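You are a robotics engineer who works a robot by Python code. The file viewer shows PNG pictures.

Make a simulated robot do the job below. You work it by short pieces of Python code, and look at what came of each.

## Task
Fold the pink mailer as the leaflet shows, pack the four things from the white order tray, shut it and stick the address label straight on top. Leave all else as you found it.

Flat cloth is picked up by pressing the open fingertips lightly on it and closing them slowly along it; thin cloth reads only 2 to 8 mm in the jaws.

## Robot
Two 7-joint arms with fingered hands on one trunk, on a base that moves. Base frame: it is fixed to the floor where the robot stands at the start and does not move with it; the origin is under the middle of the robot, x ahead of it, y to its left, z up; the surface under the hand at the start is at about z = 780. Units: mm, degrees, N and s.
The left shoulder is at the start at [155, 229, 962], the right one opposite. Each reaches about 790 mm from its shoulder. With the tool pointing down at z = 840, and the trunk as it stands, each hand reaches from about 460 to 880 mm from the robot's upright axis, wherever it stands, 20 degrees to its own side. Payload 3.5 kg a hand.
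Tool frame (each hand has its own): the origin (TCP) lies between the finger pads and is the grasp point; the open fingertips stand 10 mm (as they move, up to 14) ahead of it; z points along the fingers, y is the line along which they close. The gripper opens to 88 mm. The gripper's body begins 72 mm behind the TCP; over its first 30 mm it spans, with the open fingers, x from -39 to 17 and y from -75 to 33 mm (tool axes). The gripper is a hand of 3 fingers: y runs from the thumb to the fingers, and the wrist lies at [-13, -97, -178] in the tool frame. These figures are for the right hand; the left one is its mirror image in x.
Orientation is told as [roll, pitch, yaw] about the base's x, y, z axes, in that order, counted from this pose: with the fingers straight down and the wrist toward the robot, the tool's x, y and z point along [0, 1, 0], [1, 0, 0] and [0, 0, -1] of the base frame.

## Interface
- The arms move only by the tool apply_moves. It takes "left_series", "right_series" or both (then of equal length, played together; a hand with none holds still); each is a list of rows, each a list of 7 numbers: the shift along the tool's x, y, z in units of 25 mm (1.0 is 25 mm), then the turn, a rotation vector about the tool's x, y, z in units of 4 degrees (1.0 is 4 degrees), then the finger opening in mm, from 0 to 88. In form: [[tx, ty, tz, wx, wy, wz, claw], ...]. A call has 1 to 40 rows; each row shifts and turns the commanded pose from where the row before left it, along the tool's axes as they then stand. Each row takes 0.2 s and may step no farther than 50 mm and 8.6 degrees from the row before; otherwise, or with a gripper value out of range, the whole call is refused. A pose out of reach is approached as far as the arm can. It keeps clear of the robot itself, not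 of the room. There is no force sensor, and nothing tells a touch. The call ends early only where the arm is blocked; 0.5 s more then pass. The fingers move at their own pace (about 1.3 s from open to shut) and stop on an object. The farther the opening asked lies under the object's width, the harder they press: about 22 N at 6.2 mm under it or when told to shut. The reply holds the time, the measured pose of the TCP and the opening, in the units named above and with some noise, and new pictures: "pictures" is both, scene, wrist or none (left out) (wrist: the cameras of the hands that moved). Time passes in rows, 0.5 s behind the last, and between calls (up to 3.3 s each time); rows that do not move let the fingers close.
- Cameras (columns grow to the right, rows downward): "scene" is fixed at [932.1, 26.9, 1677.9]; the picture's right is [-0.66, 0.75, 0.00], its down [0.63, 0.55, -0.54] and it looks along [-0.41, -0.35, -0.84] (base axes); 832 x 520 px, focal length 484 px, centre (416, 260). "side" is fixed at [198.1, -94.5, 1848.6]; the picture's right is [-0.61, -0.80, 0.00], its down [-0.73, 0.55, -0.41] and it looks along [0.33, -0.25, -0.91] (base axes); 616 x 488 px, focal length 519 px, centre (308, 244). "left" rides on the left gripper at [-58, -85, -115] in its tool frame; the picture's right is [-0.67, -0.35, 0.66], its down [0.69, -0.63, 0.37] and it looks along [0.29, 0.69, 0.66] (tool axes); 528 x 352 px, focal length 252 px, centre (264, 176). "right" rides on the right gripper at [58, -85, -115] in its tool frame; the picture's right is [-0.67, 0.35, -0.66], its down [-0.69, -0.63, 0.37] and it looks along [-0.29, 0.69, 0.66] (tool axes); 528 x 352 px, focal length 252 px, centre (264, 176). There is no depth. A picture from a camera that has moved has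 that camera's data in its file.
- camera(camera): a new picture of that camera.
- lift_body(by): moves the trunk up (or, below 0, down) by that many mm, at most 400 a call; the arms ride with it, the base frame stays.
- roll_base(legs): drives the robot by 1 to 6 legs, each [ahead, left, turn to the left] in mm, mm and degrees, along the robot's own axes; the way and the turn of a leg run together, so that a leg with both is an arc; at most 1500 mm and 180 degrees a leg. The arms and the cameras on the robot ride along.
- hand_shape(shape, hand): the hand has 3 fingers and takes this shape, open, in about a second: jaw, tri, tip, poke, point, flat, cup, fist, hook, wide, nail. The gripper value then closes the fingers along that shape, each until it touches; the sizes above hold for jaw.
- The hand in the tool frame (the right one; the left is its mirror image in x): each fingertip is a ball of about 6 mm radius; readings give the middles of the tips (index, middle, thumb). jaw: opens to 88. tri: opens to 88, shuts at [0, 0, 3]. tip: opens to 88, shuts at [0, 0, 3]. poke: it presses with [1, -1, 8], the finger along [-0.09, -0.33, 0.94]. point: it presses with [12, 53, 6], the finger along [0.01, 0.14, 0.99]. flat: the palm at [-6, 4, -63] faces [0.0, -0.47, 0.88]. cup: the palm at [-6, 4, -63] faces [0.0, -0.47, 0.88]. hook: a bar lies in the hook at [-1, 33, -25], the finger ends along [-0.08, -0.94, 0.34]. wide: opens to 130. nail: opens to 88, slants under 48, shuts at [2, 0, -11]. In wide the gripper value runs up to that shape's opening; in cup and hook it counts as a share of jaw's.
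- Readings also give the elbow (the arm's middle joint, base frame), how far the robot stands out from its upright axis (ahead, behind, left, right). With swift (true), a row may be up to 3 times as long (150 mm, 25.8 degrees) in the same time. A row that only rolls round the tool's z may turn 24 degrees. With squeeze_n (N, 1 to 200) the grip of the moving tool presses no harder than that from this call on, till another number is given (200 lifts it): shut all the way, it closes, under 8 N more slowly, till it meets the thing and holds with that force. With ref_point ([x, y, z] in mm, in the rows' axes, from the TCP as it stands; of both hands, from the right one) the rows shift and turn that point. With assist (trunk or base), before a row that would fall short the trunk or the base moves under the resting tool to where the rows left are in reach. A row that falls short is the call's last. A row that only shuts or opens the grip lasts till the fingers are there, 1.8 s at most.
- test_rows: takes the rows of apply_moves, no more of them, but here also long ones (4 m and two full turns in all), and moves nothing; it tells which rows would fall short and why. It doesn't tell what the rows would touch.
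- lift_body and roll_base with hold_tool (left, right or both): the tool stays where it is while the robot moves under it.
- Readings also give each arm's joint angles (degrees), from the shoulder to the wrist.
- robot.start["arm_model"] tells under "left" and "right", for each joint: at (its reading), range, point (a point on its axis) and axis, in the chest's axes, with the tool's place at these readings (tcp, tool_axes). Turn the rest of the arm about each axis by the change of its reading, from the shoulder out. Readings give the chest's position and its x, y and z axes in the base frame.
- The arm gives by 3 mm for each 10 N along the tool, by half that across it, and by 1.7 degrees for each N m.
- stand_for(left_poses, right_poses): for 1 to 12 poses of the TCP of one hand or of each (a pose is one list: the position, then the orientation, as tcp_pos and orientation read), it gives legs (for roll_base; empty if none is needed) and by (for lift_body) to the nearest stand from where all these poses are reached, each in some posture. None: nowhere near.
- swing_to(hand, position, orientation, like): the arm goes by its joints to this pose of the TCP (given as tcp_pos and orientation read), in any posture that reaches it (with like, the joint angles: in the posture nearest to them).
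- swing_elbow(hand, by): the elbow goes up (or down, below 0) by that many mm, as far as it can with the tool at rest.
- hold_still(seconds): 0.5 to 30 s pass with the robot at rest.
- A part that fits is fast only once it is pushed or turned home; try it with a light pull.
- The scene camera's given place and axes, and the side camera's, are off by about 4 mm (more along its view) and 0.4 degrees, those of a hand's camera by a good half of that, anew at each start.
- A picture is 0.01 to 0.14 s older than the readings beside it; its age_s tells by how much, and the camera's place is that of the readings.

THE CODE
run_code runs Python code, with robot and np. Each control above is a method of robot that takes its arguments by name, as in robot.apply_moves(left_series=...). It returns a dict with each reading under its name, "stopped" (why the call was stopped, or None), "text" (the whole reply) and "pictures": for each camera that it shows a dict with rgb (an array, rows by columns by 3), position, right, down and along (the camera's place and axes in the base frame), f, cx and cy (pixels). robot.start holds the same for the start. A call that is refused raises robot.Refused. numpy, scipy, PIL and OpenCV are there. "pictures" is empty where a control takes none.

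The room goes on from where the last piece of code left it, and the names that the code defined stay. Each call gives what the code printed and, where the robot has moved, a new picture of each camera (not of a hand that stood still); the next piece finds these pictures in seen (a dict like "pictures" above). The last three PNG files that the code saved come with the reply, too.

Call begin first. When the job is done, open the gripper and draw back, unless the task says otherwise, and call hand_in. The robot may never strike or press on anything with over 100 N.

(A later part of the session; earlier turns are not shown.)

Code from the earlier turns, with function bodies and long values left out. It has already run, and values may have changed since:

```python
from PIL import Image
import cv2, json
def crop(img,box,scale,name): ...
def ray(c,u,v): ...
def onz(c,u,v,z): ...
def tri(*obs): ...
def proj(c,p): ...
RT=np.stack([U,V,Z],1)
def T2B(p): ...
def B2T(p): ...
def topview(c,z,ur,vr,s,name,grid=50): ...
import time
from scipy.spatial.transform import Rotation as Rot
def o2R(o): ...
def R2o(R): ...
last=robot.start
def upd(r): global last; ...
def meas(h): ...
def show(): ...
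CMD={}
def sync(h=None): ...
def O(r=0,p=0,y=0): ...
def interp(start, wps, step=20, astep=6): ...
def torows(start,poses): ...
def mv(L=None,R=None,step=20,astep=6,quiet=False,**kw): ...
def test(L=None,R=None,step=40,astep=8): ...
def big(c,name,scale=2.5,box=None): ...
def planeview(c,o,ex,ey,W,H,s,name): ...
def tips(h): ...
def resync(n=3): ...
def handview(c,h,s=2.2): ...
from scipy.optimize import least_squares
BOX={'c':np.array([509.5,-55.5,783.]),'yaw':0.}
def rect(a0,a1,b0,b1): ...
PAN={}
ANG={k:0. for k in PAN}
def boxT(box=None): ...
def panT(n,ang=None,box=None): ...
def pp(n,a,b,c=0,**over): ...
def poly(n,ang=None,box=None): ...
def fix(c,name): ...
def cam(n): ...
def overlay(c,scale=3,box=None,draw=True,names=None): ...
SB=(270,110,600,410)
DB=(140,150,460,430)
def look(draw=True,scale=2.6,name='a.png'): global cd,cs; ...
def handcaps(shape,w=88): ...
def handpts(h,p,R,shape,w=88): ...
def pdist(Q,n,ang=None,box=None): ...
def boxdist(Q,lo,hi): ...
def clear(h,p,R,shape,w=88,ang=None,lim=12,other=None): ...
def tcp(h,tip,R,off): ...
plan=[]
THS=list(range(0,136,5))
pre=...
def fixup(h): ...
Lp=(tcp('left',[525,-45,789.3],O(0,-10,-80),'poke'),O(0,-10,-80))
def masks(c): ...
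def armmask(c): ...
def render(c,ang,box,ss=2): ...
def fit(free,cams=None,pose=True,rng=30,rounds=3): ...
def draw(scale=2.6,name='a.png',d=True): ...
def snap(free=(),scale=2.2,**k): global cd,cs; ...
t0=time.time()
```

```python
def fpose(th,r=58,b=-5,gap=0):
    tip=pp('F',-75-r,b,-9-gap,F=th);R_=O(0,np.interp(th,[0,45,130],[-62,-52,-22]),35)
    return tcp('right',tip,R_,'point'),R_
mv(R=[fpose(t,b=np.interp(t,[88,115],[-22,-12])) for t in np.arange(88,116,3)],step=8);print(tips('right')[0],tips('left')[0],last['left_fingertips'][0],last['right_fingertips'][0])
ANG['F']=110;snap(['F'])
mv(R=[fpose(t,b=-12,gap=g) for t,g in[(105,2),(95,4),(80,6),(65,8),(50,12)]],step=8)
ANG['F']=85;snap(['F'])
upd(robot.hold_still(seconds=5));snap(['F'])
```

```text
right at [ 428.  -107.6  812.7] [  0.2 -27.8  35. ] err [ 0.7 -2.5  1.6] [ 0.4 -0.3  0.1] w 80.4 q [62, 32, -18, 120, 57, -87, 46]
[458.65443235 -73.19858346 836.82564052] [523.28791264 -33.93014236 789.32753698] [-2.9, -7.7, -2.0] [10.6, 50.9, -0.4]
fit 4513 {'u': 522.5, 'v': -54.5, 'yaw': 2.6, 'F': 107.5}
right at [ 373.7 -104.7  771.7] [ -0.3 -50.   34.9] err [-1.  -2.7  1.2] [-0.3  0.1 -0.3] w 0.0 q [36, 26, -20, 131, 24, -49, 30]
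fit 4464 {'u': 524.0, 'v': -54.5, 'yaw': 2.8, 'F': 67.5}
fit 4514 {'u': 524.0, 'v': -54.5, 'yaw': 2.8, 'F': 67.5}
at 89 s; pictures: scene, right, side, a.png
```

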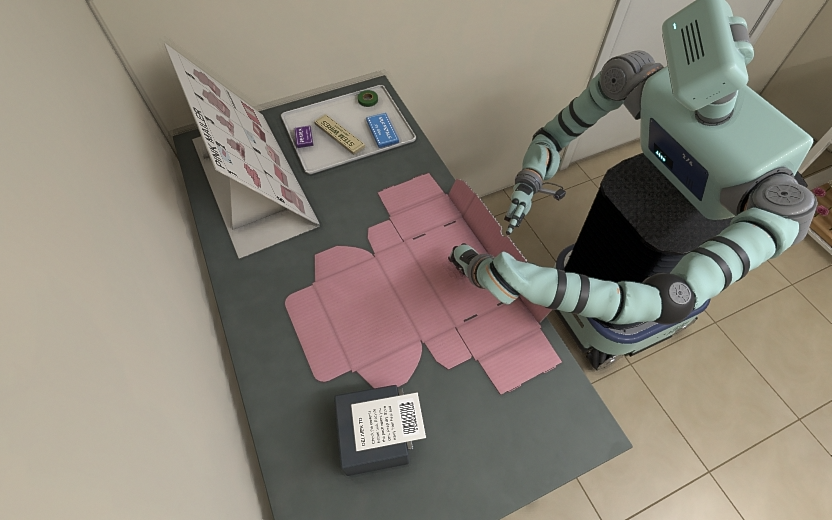

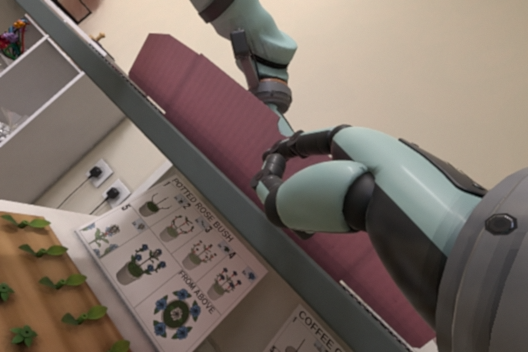

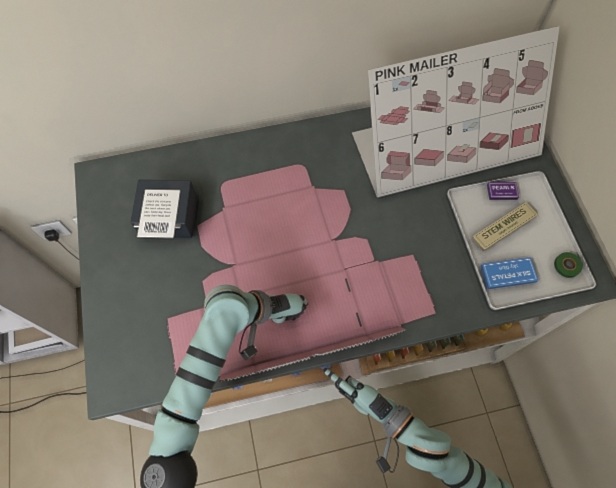

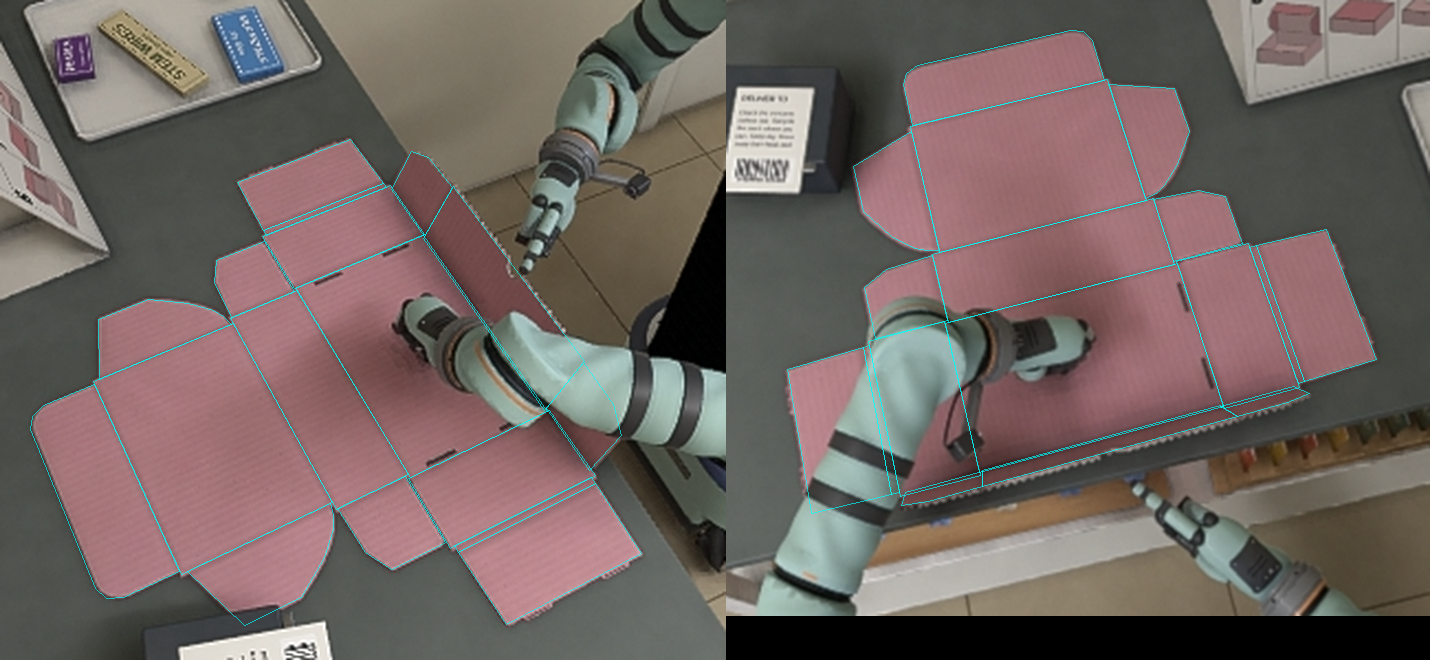

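```python
def bp(a,b,z=0): return (boxT()@np.array([a,b,z,1.]))[:3]
def shape(h,s_,w=None):
    upd(robot.hand_shape(shape=s_,hand=h));p,R,_=CMD[h]
    CMD[h]=(p,R,{'wide':130}.get(s_,88.) if w is None else w)
    if w is not None: mv(**{h[0].upper():[(None,None,w)]},quiet=True)
mv(L=[(CMD['left'][0]+[0,0,45],)],step=15);fixup('left')
shape('left','jaw',60)
RL=O(0,0,-80);pL=bp(35,5,0)
print(clear('left',pL+[0,0,9],RL,'jaw',60,ang={'F':135}))
mv(L=[(pL+[0,0,20],RL)]);fixup('left');print(tips('left'))
for dz in[11,9,7,5]:
    mv(L=[(pL+[0,0,dz],RL)],step=5);print(tips('left')[:,2].round(1),last['left_fingertips'])
```

```text
left at [529.6 -40.7 831.1] [  0.  -10.  -80.1] err [3.  2.6 0.4] [-0.  -0.  -0.1] w 0.0 q [107, 38, -54, 51, 134, -82, -26]
base/mid2:0.0 base/idx2:0.5 base/thb2:1.0 table/mid2:2.5 table/idx2:3.0 table/thb2:3.5
time: 93.8
left_tcp_pos: [483.6, -274.5, 807.6]
left_orientation: [0.0, -1.6, -104.5]
left_width: 60.3
left_shape: jaw
left_fingertips: [[-4.9, 36.1, 4.1], [9.4, 36.2, 3.3], [0.6, -36.8, 3.0]]
left_joint angles: [119.2, 16.0, -57.9, 3.7, 137.9, -94.4, -40.7]
left_elbow: [274.6, -22.3, 977.3]
left hand out of reach, approached as far as the arm can: row 3 (row 3: the arm is stretched; short by 6.0 mm and 1.0 degrees)
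right_tcp_pos: [296.8, -250.1, 770.9]
right_orientation: [-0.2, -50.0, 10.1]
right_width: 0.0
right_shape: point
right_fingertips: [[11.3, 53.3, -0.3], [-7.4, -5.5, -47.3], [14.1, 25.9, -20.9]]
right_joint angles: [35.7, 25.9, -20.0, 131.2, 24.2, -49.2, 30.3]
right_elbow: [-126.5
left at [554.1 -47.3 807.6] [  0.   -1.6 -79.8] err [0. 0. 0.] [0. 0. 0.] w 60.3 q [119, 16, -58, 4, 138, -94, -41]
[[555.64704705 -83.80097157 804.50956969]
 [569.73479022 -81.34505668 805.31204994]
 [548.15023959 -11.07689069 803.57365335]]
time: 94.4
left_tcp_pos: [486.3, -273.4, 802.6]
left_orientation: [-0.1, -0.8, -104.6]
left_width: 60.3
left_shape: jaw
left_fingertips: [[-4.9, 36.1, 4.1], [9.4, 36.2, 3.3], [0.6, -36.8, 3.0]]
left_joint angles: [117.8, 17.5, -58.5, 7.9, 137.0, -93.5, -38.9]
left_elbow: [281.1, -14.3, 968.9]
left hand out of reach, approached as far as the arm can: row 2 (row 2: the arm is stretched; short by 5.0 mm and 1.0 degrees)
right_tcp_pos: [296.8, -250.2, 771.0]
right_orientation: [-0.3, -50.0, 10.1]
right_width: 0.0
right_shape: point
right_fingertips: [[11.3, 53.3, -0.3], [-7.4, -5.5, -47.3], [14.1, 25.9, -20.9]]
right_joint angles: [35.7, 26.0, -19.9, 131.2, 24.2, -49.2, 30.3]
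right_elbow: [-127.
left at [556.1 -45.2 802.6] [ -0.1  -0.8 -79.9] err [0. 0. 0.] [0. 0. 0.] w 60.3 q [118, 18, -58, 8, 137, -94, -39]
[799.  799.8 799.1] [[-4.9, 36.1, 4.1], [9.4, 36.2, 3.3], [0.6, -36.8, 3.0]]
left at [552.9 -47.  793.7] [  0.2  -0.3 -79.8] err [-5.8  0.9  1.7] [-0.3 -0.2  0.2] w 60.5 q [116, 24, -68, 22, 142, -87, -35]
[789.8 790.5 790.5] [[-4.9, 36.1, 4.1], [9.5, 36.6, 3.4], [0.6, -36.8, 3.0]]
left at [552.6 -47.5 793.5] [  0.   -0.4 -79.9] err [-6.1  0.3  3.5] [-0.4 -0.1  0.1] w 60.0 q [115, 22, -64, 18, 139, -89, -36]
[789.7 790.2 791.5] [[-4.9, 36.1, 4.1], [10.2, 36.3, 3.6], [-0.2, -37.1, 1.7]]
left at [554.4 -48.9 793. ] [  0.1  -0.7 -79.9] err [-4.3 -1.1  5. ] [-0.7 -0.2  0.1] w 60.1 q [116, 21, -66, 16, 142, -89, -37]
[789.6 791.  789.9] [[-5.2, 34.8, 3.8], [9.0, 35.3, 2.4], [-1.6, -36.9, 2.6]]
at 98 s; pictures: scene, left, side
```

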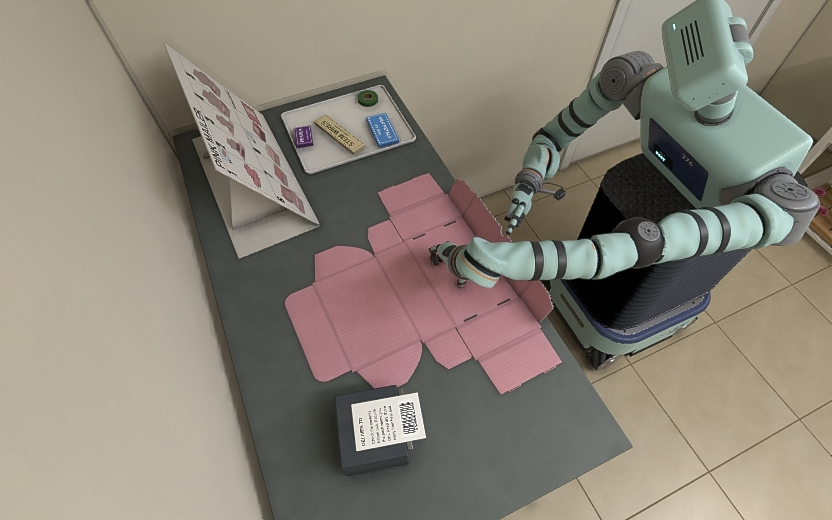

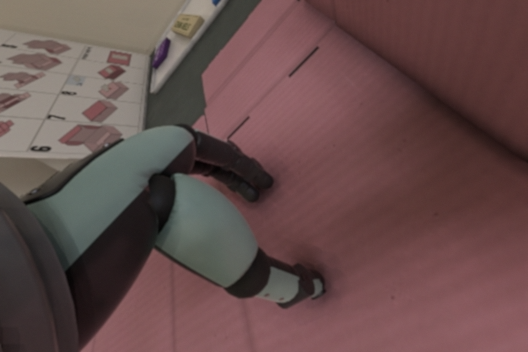

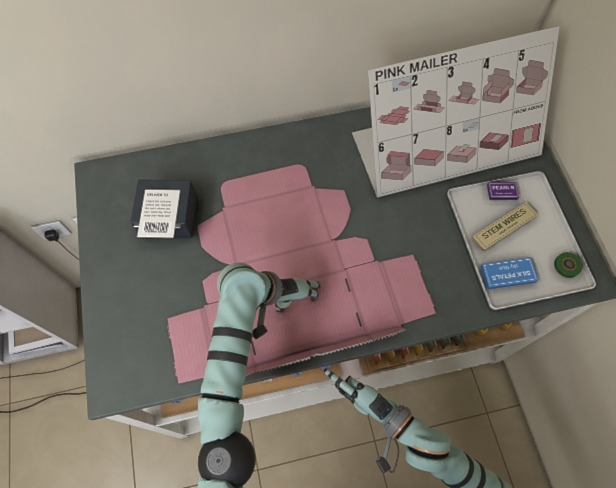

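```python
def mv(L=None,R=None,step=20,astep=6,quiet=False,**kw):
    seq={}
    if L is not None: seq['left']=interp(CMD['left'],L,step,astep)
    if R is not None: seq['right']=interp(CMD['right'],R,step,astep)
    n=max(len(s) for s in seq.values())
    for h in seq: seq[h]+= [seq[h][-1]]*(n-len(seq[h]))
    ok=True
    for i in range(0,n,40):
        a={h+'_series':torows(CMD[h],s[i:i+40]) for h,s in seq.items()}
        r=upd(robot.apply_moves(**a,**kw))
        for h,s in seq.items(): CMD[h]=s[i:i+40][-1]
        extra=[l for l in r['text'].split('\n') if l.split(':')[0] not in robot.start]
        if extra: print('NOTE',extra)
        if r.get('stopped') or 'short' in r['text']:
            ok=False
            for h in seq: sync(h)
            break
    if not quiet:
        for h in seq:
            p,Rm=meas(h);print(h,'at',p.round(1),R2o(Rm).round(1),'err',(p-CMD[h][0]).round(1),'w',last[h+'_width'],'q',np.round(last[h+'_joint angles']).astype(int).tolist())
    if not ok: raise RuntimeError('move cut short')
    return ok
def test(L=None,R=None,step=40,astep=8):
    seq={}
    if L is not None: seq['left']=interp(CMD['left'],L,step,astep)
    if R is not None: seq['right']=interp(CMD['right'],R,step,astep)
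    n=max(len(s) for s in seq.values())
    if n>40 and step<500: return test(L,R,step*1.5,astep*1.5)
    for h in seq: seq[h]+= [seq[h][-1]]*(n-len(seq[h]))
    r=robot.test_rows(**{h+'_series':torows(CMD[h],s) for h,s in seq.items()})
    print(n,'rows:',[l for l in r['text'].split('\n') if 'fingertips at' not in l]);return 'every row' in r['text']
mv(L=[(CMD['left'][0]+[-8,8,15],),([530,-10,860],)],R=[(CMD['right'][0]+[-10,-20,20],),(tcp('right',[400,-120,900],O(0,-10,35),'point'),O(0,-10,35))],step=20)
upd(robot.roll_base(legs=[[90,0,0]],hold_tool='both'));sync();show()
```

```text
NOTE ["left joints allow a turn about the tool's z of: [10.0, -150.0]", "right joints allow a turn about the tool's z of: [70.0, -100.0]"]
left at [521.2  -9.6 859.8] [  0.2  -0.2 -79.7] err [-8.8  0.4 -0.2] w 60.2 q [116, 41, -66, 50, 141, -89, -20]
right at [ 363.3 -163.   889. ] [  0.  -10.   34.8] err [ 0.6 -2.  -0.5] w 80.6 q [81, 53, -19, 125, 101, -114, 74]
left [519.6  -9.8 859.1] [  0.2  -0.2 -79.6] w 60.2 jaw elb [326. 305. 990.] q [112.  56. -66.  86. 134. -78.  -4.]
right [ 361.9 -162.5  890.7] [  0.  -10.1  34.9] w 80.6 point elb [ 283. -489.  903.] q [  83.   62.  -20.  143.  110. -116.   92.]
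t 103.2 base [-118.4, -12.5, -24.7] [-102.  -61.    0.] trunk [-50.0, 405.0] out [670.0, 260.0, 432.0, 504.0]
at 103 s; pictures: scene, right, left, side
```

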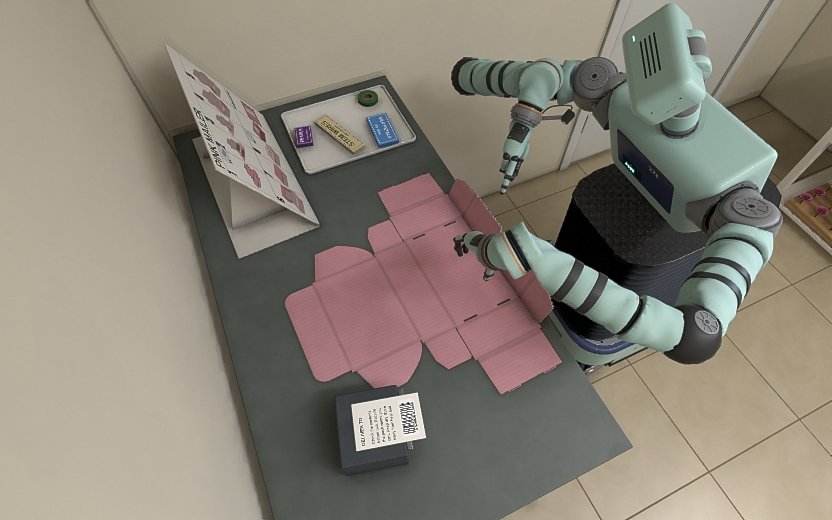

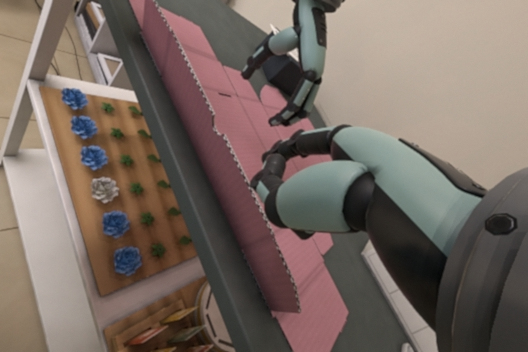

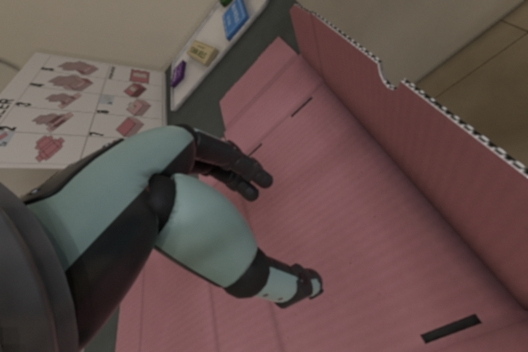

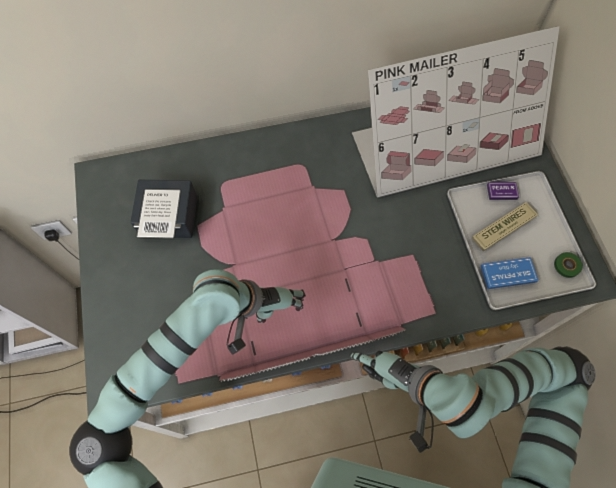

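```python
def press(h,p,R,depth=3.5,above=14,via=None):
    k=h[0].upper();p=np.array(p,float)
    mv(**{k:(via or [])+[(p+[0,0,above],R)]},quiet=True,step=25);fixup(h)
    mv(**{k:[(p+[0,0,-depth],R)]},step=5)
    print(' tips z',tips(h)[:,2].round(1),last[h+'_fingertips'])
def slide(h,c,yaw):
    k=h[0].upper();p,R,w=CMD[h]
    T=boxT({'c':np.array([c[0],c[1],783.]),'yaw':yaw})@np.linalg.inv(boxT())
    mv(**{k:[(T[:3,:3]@p+T[:3,3],T[:3,:3]@R)]},step=5,astep=1.5)
    BOX['c']=np.array([c[0],c[1],783.]);BOX['yaw']=yaw
RL=O(0,0,-80);pL=bp(35,5,9.5)
press('left',pL,RL,depth=2)
slide('left',(508,-62),0)
snap(['F'])
```

```text
NOTE ["left joints allow a turn about the tool's z of: [40.0, -160.0]"]
NOTE ["left joints allow a turn about the tool's z of: [40.0, -160.0]"]
left at [559.4 -47.  792.5] [  0.    0.1 -79.8] err [0.7 0.8 2. ] w 60.6 q [107, 44, -67, 72, 128, -74, -12]
 tips z [788.  789.4 790.5] [[-4.6, 35.6, 4.4], [9.3, 35.6, 3.0], [0.6, -36.7, 2.1]]
NOTE ["left joints allow a turn about the tool's z of: [50.0, -160.0]"]
left at [546.  -57.  791.8] [  0.2  -0.2 -82.3] err [3.  0.  1.3] w 58.7 q [107, 44, -67, 75, 128, -74, -12]
fit 4434 {'u': 523.5, 'v': -55.2, 'yaw': 2.7, 'F': 67.5}
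at 107 s; pictures: scene, left, side, a.png
```

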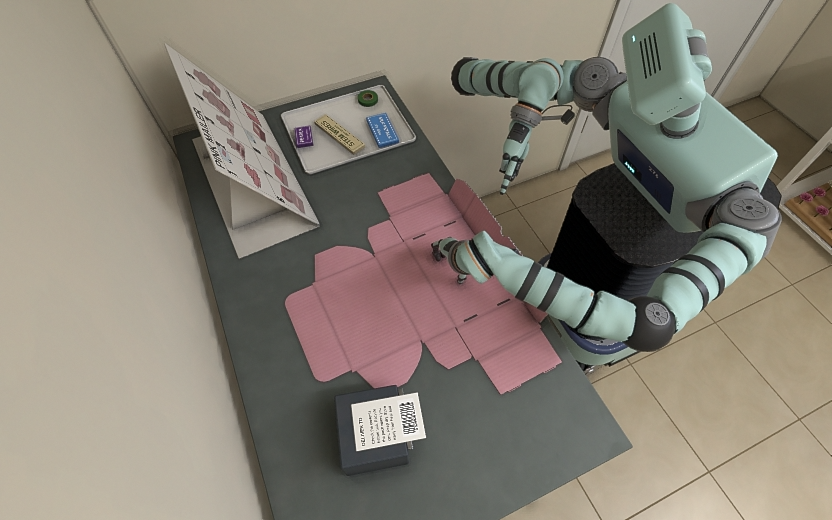

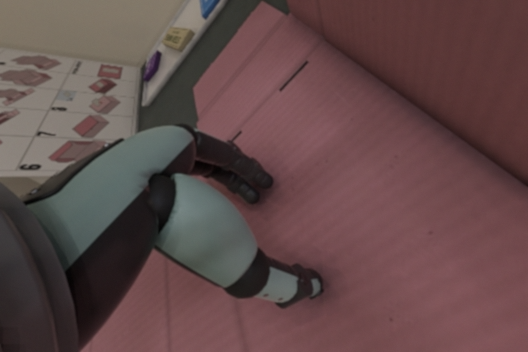

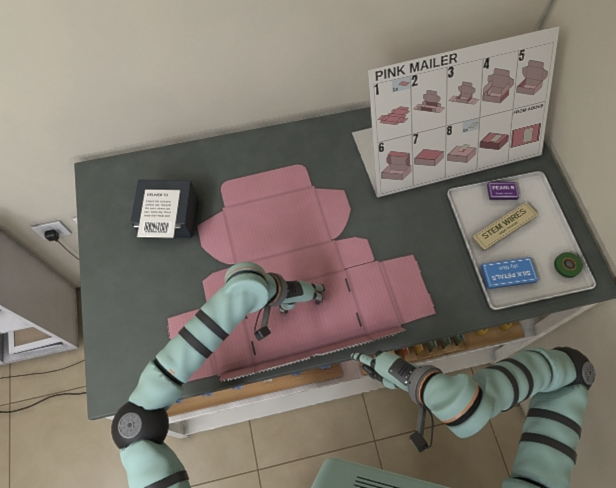

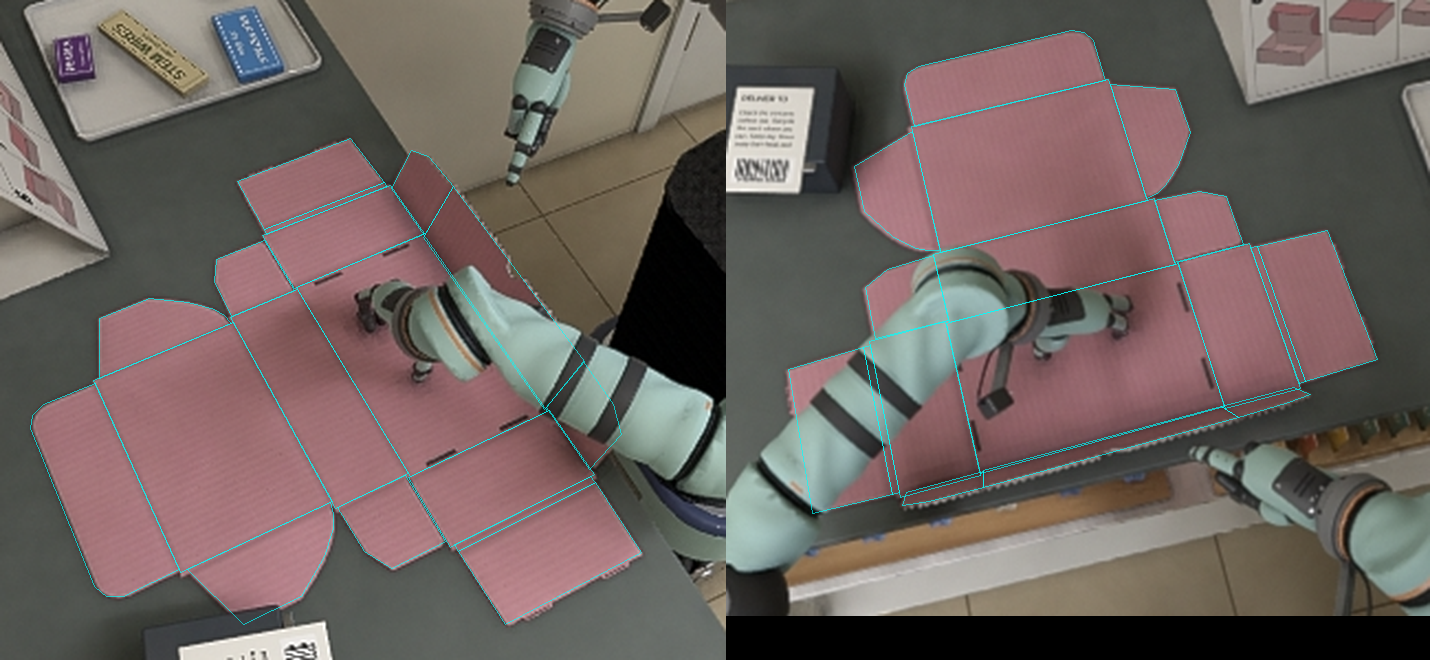

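```python
_old=robot.start.keys()
def extra_lines(r): return [l for l in r['text'].split('\n') if l.split(':')[0] not in robot.start and 'joints allow' not in l]
import inspect
def mv(L=None,R=None,step=20,astep=6,quiet=False,**kw):
    seq={}
    if L is not None: seq['left']=interp(CMD['left'],L,step,astep)
    if R is not None: seq['right']=interp(CMD['right'],R,step,astep)
    n=max(len(s) for s in seq.values())
    for h in seq: seq[h]+= [seq[h][-1]]*(n-len(seq[h]))
    ok=True
    for i in range(0,n,40):
        a={h+'_series':torows(CMD[h],s[i:i+40]) for h,s in seq.items()}
        r=upd(robot.apply_moves(**a,**kw))
        for h,s in seq.items(): CMD[h]=s[i:i+40][-1]
        extra=extra_lines(r)
        if extra: print('NOTE',extra)
        if r.get('stopped') or 'short' in r['text']:
            ok=False
            for h in seq: sync(h)
            break
    if not quiet:
        for h in seq:
            p,Rm=meas(h);print(h,'at',p.round(1),R2o(Rm).round(1),'err',(p-CMD[h][0]).round(1),'w',last[h+'_width'],'q',np.round(last[h+'_joint angles']).astype(int).tolist())
    if not ok: raise RuntimeError('move cut short')
    return ok
mv(L=[(CMD['left'][0]+[0,0,-3],)],step=5);print(last['left_fingertips'],tips('left')[:,2].round(1))
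slide('left',(510,-62),0);print(last['left_fingertips'],tips('left')[:,2].round(1))
snap(['F'])
```

```text
left at [545.2 -57.8 792.1] [  0.2  -0.3 -82.3] err [ 2.2 -0.8  4.6] w 59.2 q [107, 44, -67, 75, 127, -74, -12]
[[-4.6, 35.6, 4.4], [8.5, 37.0, 3.4], [0.6, -36.7, 2.1]] [787.9 788.9 789.8]
left at [530.9 -65.9 792.6] [  0.3  -0.2 -85. ] err [ 1.5 -1.2  5.1] w 55.0 q [107, 44, -66, 77, 128, -74, -12]
[[-4.4, 31.4, 4.1], [9.4, 32.8, 3.1], [1.6, -32.9, 2.9]] [788.6 789.7 789.6]
fit 4424 {'u': 523.5, 'v': -55.0, 'yaw': 2.7, 'F': 67.5}
at 109 s; pictures: scene, left, side, a.png
```

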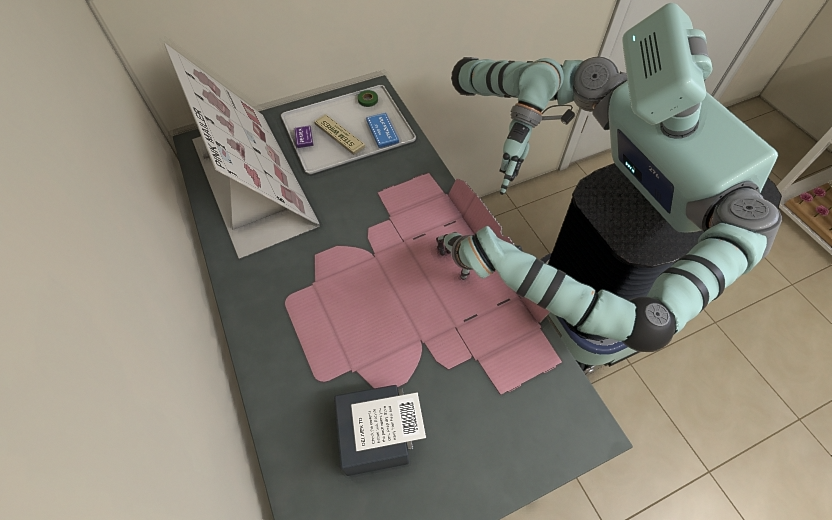

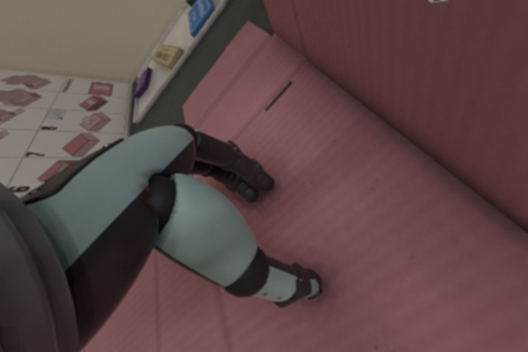

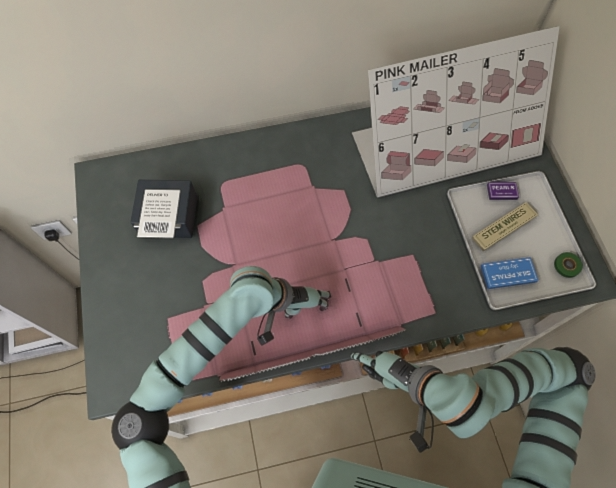

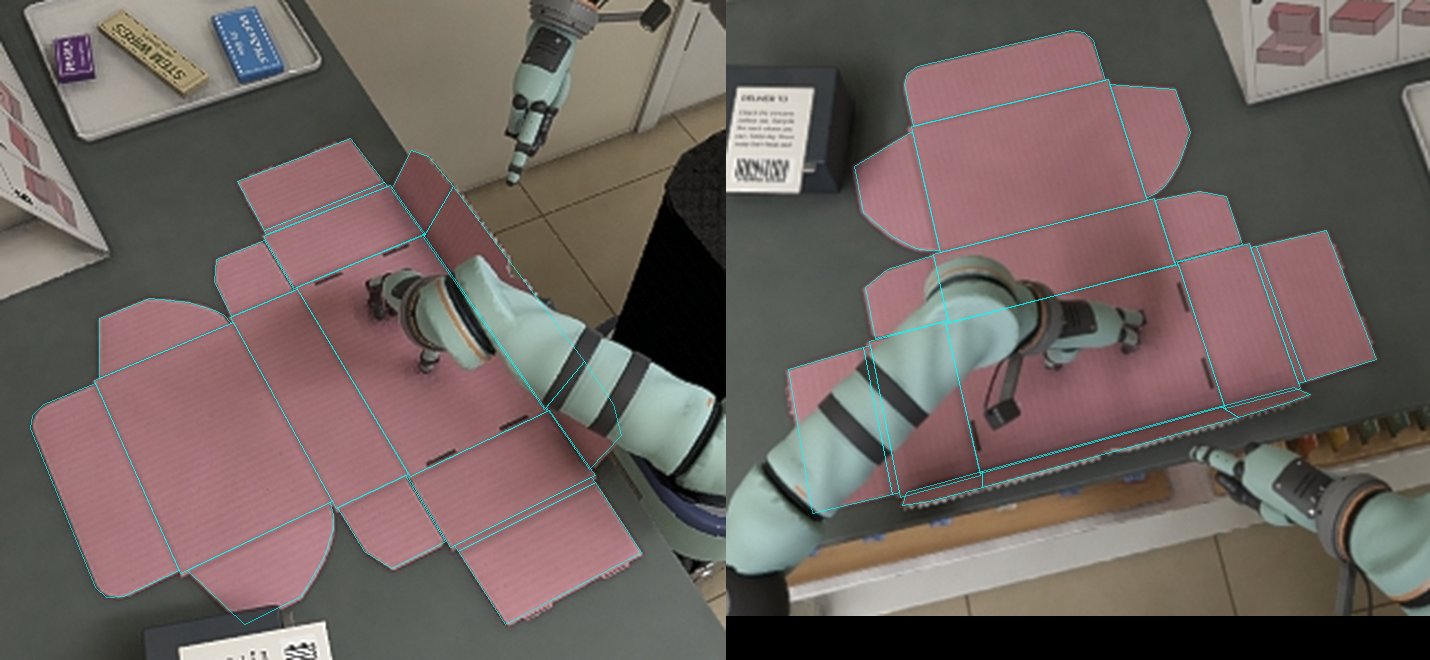

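```python
mv(L=[(CMD['left'][0]+[0,0,20],),([570,40,880],)],step=20);fixup('left')
pg=pp('F',-75-55,-45,-1.5);Rg=O(0,-22,BOX['yaw'])
dn=Rg[:,2]
print(pg, test(R=[(pg-dn*70,Rg),(pg,Rg)]))
print(clear('right',pg,Rg,'jaw',30,other=('left',*CMD['left'][:2],'jaw',60)))
```

```text
left at [571.4  41.3 881. ] [  0.   -0.1 -85.1] err [1.4 1.3 1. ] w 62.7 q [112, 52, -62, 64, 145, -94, -18]
7 rows: ['every row is in reach']
[ 429.69105606 -104.45976737  832.31337429] True
at 112 s; pictures: scene, left, side
```

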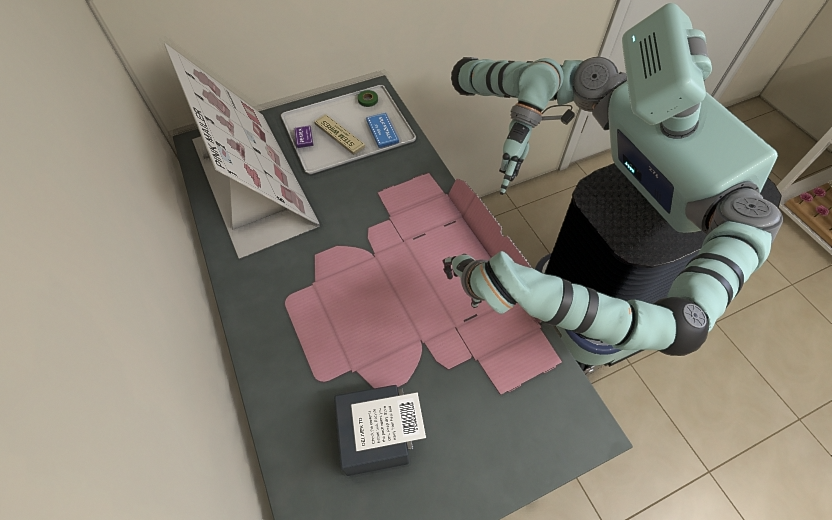

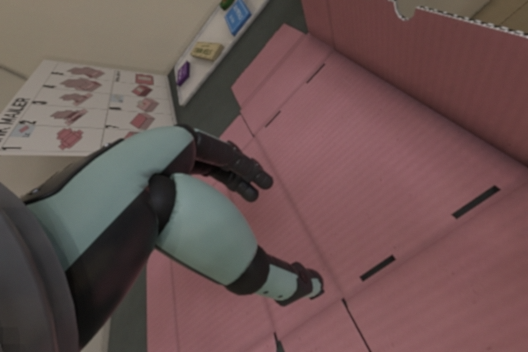

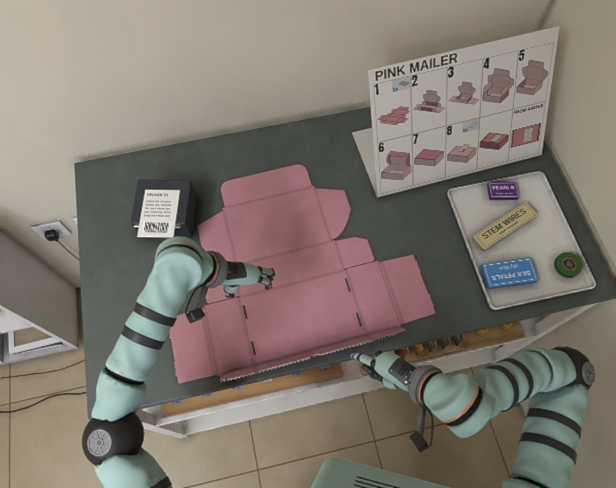

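```python
shape('right','jaw',35)
mv(R=[(pg-dn*70,Rg),(pg-dn*35,Rg)]);fixup('right')
mv(R=[(pg,Rg)],step=12)
mv(R=[(None,None,0)],squeeze_n=12);print(last['right_fingertips'])
slide('right',(505,-66),0)
mv(R=[(None,None,30)],squeeze_n=200)
mv(R=[(CMD['right'][0]-dn*55,)])
snap(['F'])
```

```text
right at [ 418.9 -103.   862. ] [ -0.1 -21.9   2.8] err [ 2.3  2.1 -2.8] w 35.1 q [111, 51, -66, 138, 94, -138, 150]
right at [ 427.7 -106.6  833.8] [ -0.1 -21.9   2.8] err [-2.  -2.2  1.5] w 35.1 q [105, 50, -67, 137, 85, -136, 147]
right at [ 427.2 -106.8  833.9] [ -0.1 -21.9   2.8] err [-2.5 -2.3  1.6] w 0.1 q [105, 50, -67, 137, 85, -136, 147]
[[2.6, 3.4, 2.9], [-10.7, 2.9, 3.4], [-0.8, -8.2, 1.6]]
right at [ 406.3 -112.5  833.2] [  0.  -22.1  -0.1] err [-2.7 -1.5  0.9] w 0.1 q [111, 50, -72, 141, 94, -143, 162]
right at [ 406.4 -112.6  833.1] [ -0.  -22.1  -0.2] err [-2.5 -1.6  0.8] w 30.5 q [111, 50, -72, 141, 94, -143, 162]
right at [ 383.1 -114.8  885.2] [  0.  -22.   -0.2] err [-5.2 -2.8  1.9] w 30.7 q [128, 54, -75, 143, 107, -137, 164]
fit 4406 {'u': 501.8, 'v': -63.5, 'yaw': 1.6, 'F': 62.5}
at 124 s; pictures: scene, right, side, a.png
```

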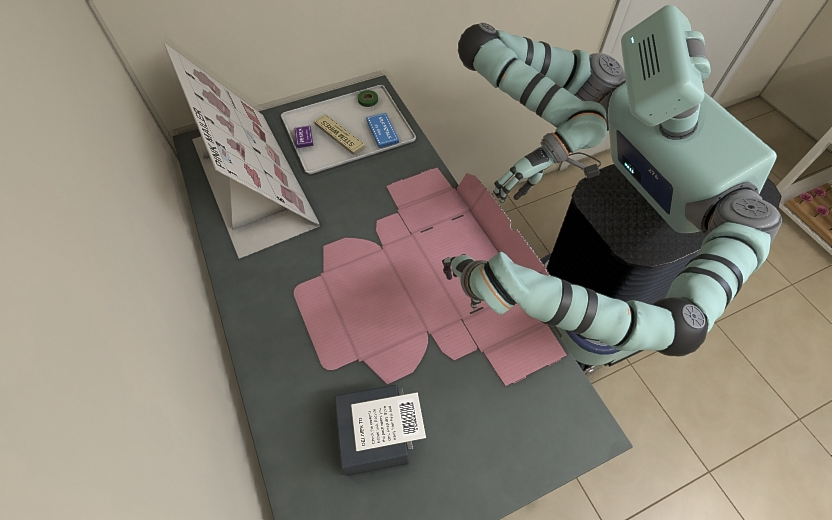

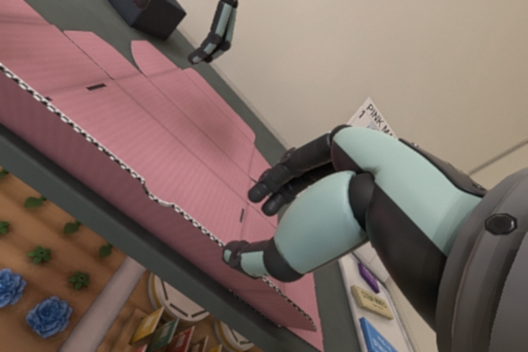

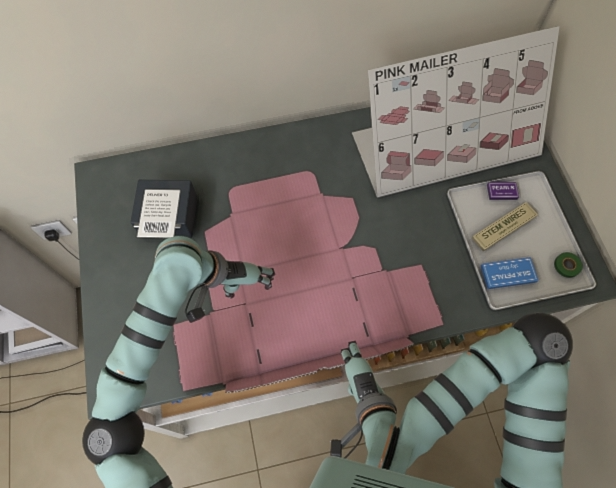

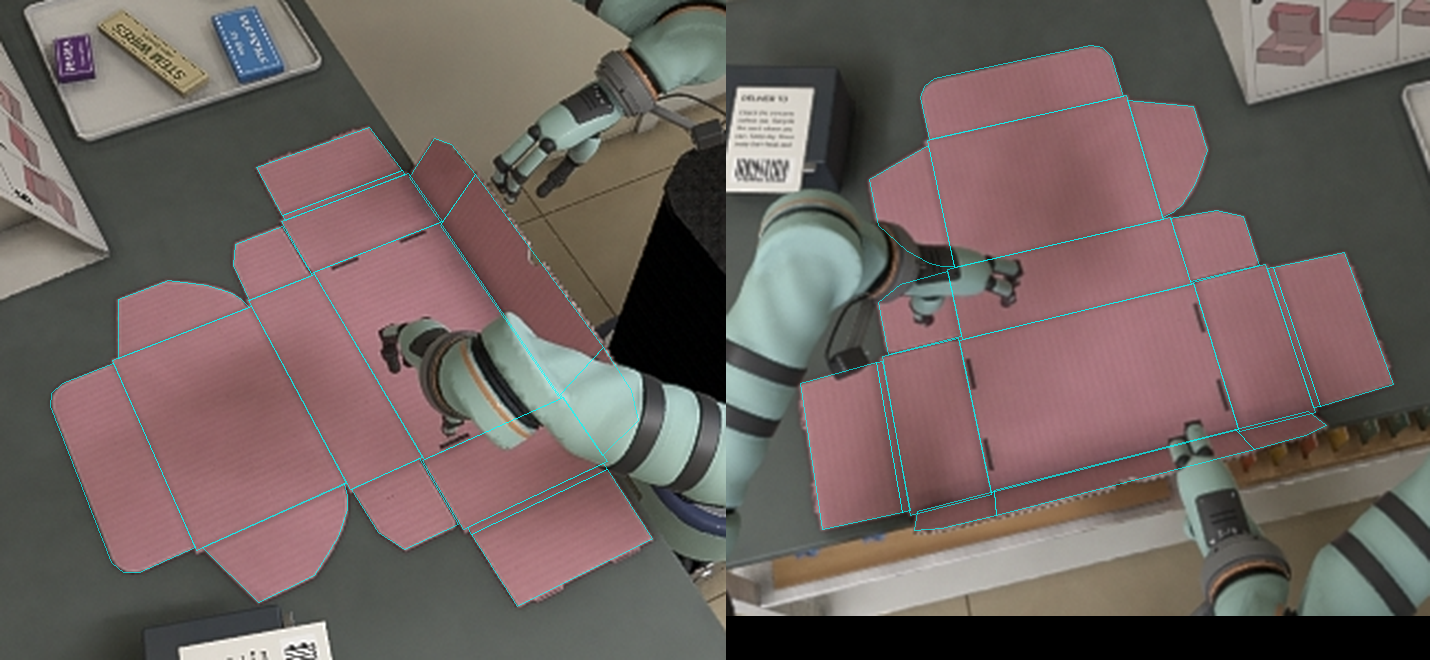

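```python
AM=robot.start['arm_model']
def chest():
    return B2T(last['chest position']),RT.T@np.array(last['chest axes']).T
def fk(h,q,full=False):
    m=AM[h];Rm=np.eye(3);t=np.zeros(3);pts=[];axs=[]
    for i in range(7):
        a=np.array(m['axis'][i]);p=np.array(m['point'][i]);pts.append(Rm@p+t);axs.append(Rm@a)
        Ri=Rot.from_rotvec(a/np.linalg.norm(a)*np.radians(q[i]-m['at'][i])).as_matrix()
        t=t+Rm@(p-Ri@p);Rm=Rm@Ri
    c,C=chest();p=c+C@(Rm@np.array(m['tcp'])+t);R=C@Rm@np.array(m['tool_axes']).T
    if full: return p,R,c+np.array(pts)@C.T,np.array(axs)@C.T
    return p,R
for h in('left','right'):
    p,R=fk(h,last[h+'_joint angles']);pm,Rm=meas(h);print(h,(p-pm).round(1),np.degrees(Rot.from_matrix(R@Rm.T).magnitude()))
def ik(h,p,R,q0,wq=0.02):
    lo,hi=np.array(AM[h]['range']).T;q0=np.array(q0,float)
    def res(q):
        a,b=fk(h,q);return np.r_[a-p,np.degrees(Rot.from_matrix(b@R.T).as_rotvec())*3,(q-q0)*wq]
    o=least_squares(res,np.clip(q0,lo+3.1,hi-3.1),bounds=(lo+3,hi-3),max_nfev=60)
    return o.x,float(np.linalg.norm(o.fun[:6]))
def iks(h,p,R,n=10):
    lo,hi=np.array(AM[h]['range']).T;rs=np.random.RandomState(0);out=[]
    for i in range(n):
        q0=np.array([70,60,-30,90,0,0,0])+rs.uniform(-1,1,7)*[50,35,40,20,130,110,110]
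        q,e=ik(h,p,R,q0,0.003)
        if e<1: out.append((float(np.min(np.minimum(q-lo,hi-q))),q,fk(h,q,True)[2][3]))
    out.sort(key=lambda x:-x[0])
    for m_,q,el in out[:5]: print(round(m_),q.round().astype(int).tolist(),'elb',el.round())
    return [o[1] for o in out]
def swing(h,p,R,like=None):
    kw={} if like is None else {'like':[float(x) for x in like]}
    r=upd(robot.swing_to(hand=h,position=[float(x) for x in T2B(p)],orientation=[float(x) for x in R2o(RT@R)],**kw));sync(h)
    print(extra_lines(r),h,CMD[h][0].round(1),np.round(last[h+'_joint angles']),B2T(last[h+'_elbow']).round())
def fpose(th,r=58,b=-15,gap=0):
    tip=pp('F',-75-r,b,-9-gap,F=th);R_=O(0,np.interp(th,[60,130],[-25,-10]),50)
    return tcp('right',tip,R_,'point'),R_
fixup('right')
pl=[fpose(t) for t in(65,80,95,110,125,135)]
a0=fpose(60,gap=12)
for t in(65,95,135): print(clear('right',*fpose(t),'point',ang={'F':t},other=('left',bp(38,5,9.5),O(0,0,-85),'jaw',60)))
test(R=[(a0[0]+[0,0,50],a0[1]),a0]+pl)
iks('right',*a0);
```

```text
left [-4.2  1.7  4. ] 0.2526562021438225
right [-2.3  1.4  3. ] 0.3734231211649928
F/idx1:-0.9 F/idx2:-0.4 F/mid0:3.6 F/mid1:5.3 F/idx0:7.9
F/idx2:-0.0 F/idx1:3.9 F/mid0:10.0 F/mid1:11.0
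F/idx2:-0.0 F/idx1:9.4
15 rows: ['right hand would fall short: row 1, 2, 3, 4, 5, 6, 7, 8, 9 (row 1: joint 4 at its end (1 is at the shoulder); short by 3.0 mm and 3.0 degrees; another posture of the arm reaches the last pose; with assist the robot looks for a place from which the rows are in reach)']
at 124 s; pictures: scene, side
```

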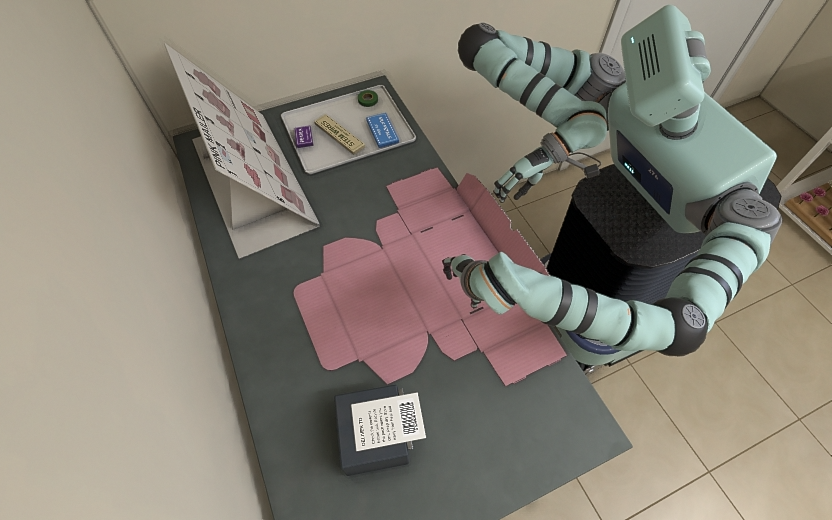

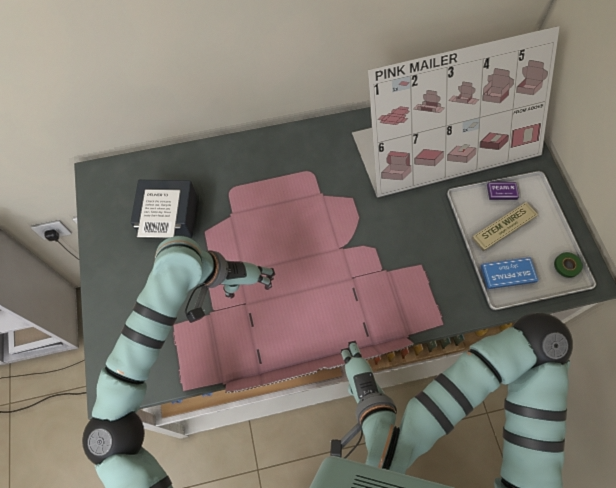

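```python
upd(robot.roll_base(legs=[[-70,0,0]],hold_tool='both'));sync()
mv(R=[(CMD['right'][0]+[0,-30,10],O(0,-20,30))]);shape('right','point',0)
RL=O(0,0,-85);pL=bp(36,5,9.5)
test(L=[(pL+[0,0,14],RL),(pL+[0,0,-3],RL)])
test(R=[(a0[0]+[0,0,50],a0[1]),a0]+pl);show()
```

```text
right at [ 384.7 -145.5  896.4] [ -0.1 -20.2  30.3] err [ 1.  -0.6  1.6] w 30.7 q [95, 72, -44, 136, 82, -86, 85]
5 rows: ['every row is in reach']
11 rows: ['every row is in reach']
left [574.   41.  880.8] [  0.   -0.1 -85.1] w 62.7 jaw elb [301. 206. 998.] q [ 118.   38.  -61.   32.  148. -106.  -28.]
right [ 385.1 -146.1  893.9] [  0.  -20.1  30.2] w 80.5 point elb [ 216. -507.  961.] q [ 95.  72. -44. 136.  82. -86.  85.]
t 134.9 base [-168.1, 14.0, -24.8] [-159.  -58.    0.] trunk [-49.0, 406.0] out [791.0, 246.0, 334.0, 517.0]
at 135 s; pictures: scene, right, side
```

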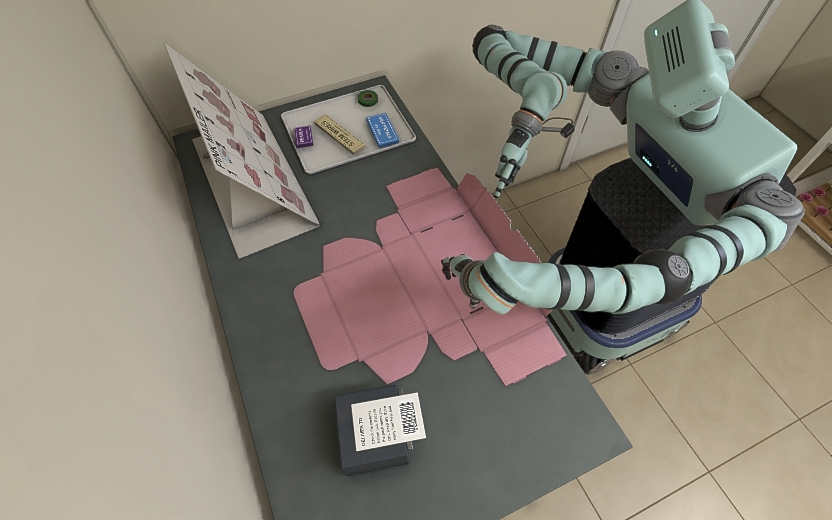

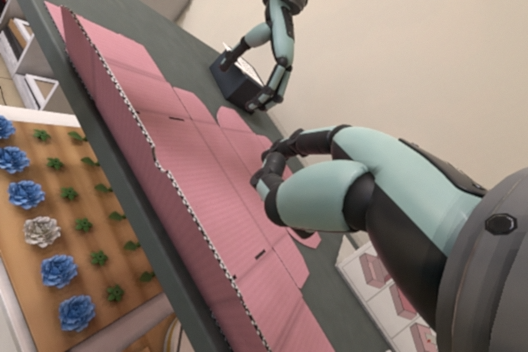

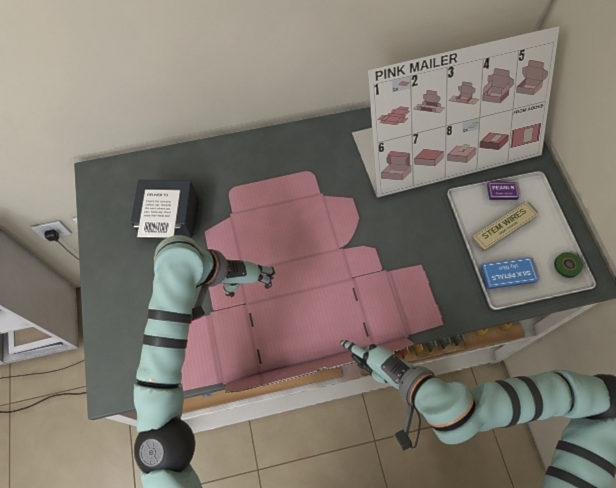

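```python
pL=bp(18,0,9.5)
print(clear('left',pL,RL,'jaw',60,ang={'F':135}))
press('left',pL,RL,depth=5,via=[(pL+[0,0,50],RL)])
mv(R=[(a0[0]+[-10,0,75],a0[1]),(a0[0]+[-10,0,0],a0[1])]);fixup('right')
mv(R=[fpose(t) for t in np.arange(62,126,3)],step=8)
ANG['F']=120;snap(['F']);print(tips('right')[0],fpose(125)[0],last['right_fingertips'][0])
mv(R=[fpose(t,gap=g) for t,g in[(118,1),(110,2),(100,3),(90,4),(80,6),(70,8)]],step=8)
ANG['F']=85;snap(['F'])
```

```text
base/mid2:0.5 base/idx2:1.0 base/thb2:1.5 table/mid2:3.0 table/idx2:3.5 table/thb2:4.0
left at [519.  -62.8 792. ] [  0.1  -0.2 -85. ] err [-0.7  0.2  4.5] w 62.6 q [106, 37, -60, 62, 128, -83, -17]
 tips z [788.3 789.3 788.7] [[-4.9, 35.0, 3.8], [9.9, 35.8, 2.8], [-0.1, -37.3, 3.2]]
right at [ 351.1 -125.7  798.6] [ -0.4 -25.3  50.2] err [2.2 1.9 0.8] w 80.5 q [68, 70, -40, 140, 61, -57, 58]
right at [ 427.4 -129.5  821.6] [  0.3 -11.2  50.4] err [-1.7 -0.7 -0.2] w 80.5 q [89, 66, -49, 117, 91, -67, 42]
fit 4401 {'u': 501.8, 'v': -63.5, 'yaw': 1.8, 'F': 113.8}
[451.52697954 -82.38764892 832.91500571] [ 429.14694708 -129.00391488  821.76945998] [11.5, 52.9, -1.0]
right at [ 369.2 -128.9  808.3] [  0.4 -22.5  49.7] err [-0.6 -0.7 -0.1] w 80.5 q [74, 71, -42, 135, 69, -57, 54]
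fit 4550 {'u': 502.2, 'v': -63.5, 'yaw': 1.8, 'F': 80.6}
at 149 s; pictures: scene, right, left, side, a.png
```

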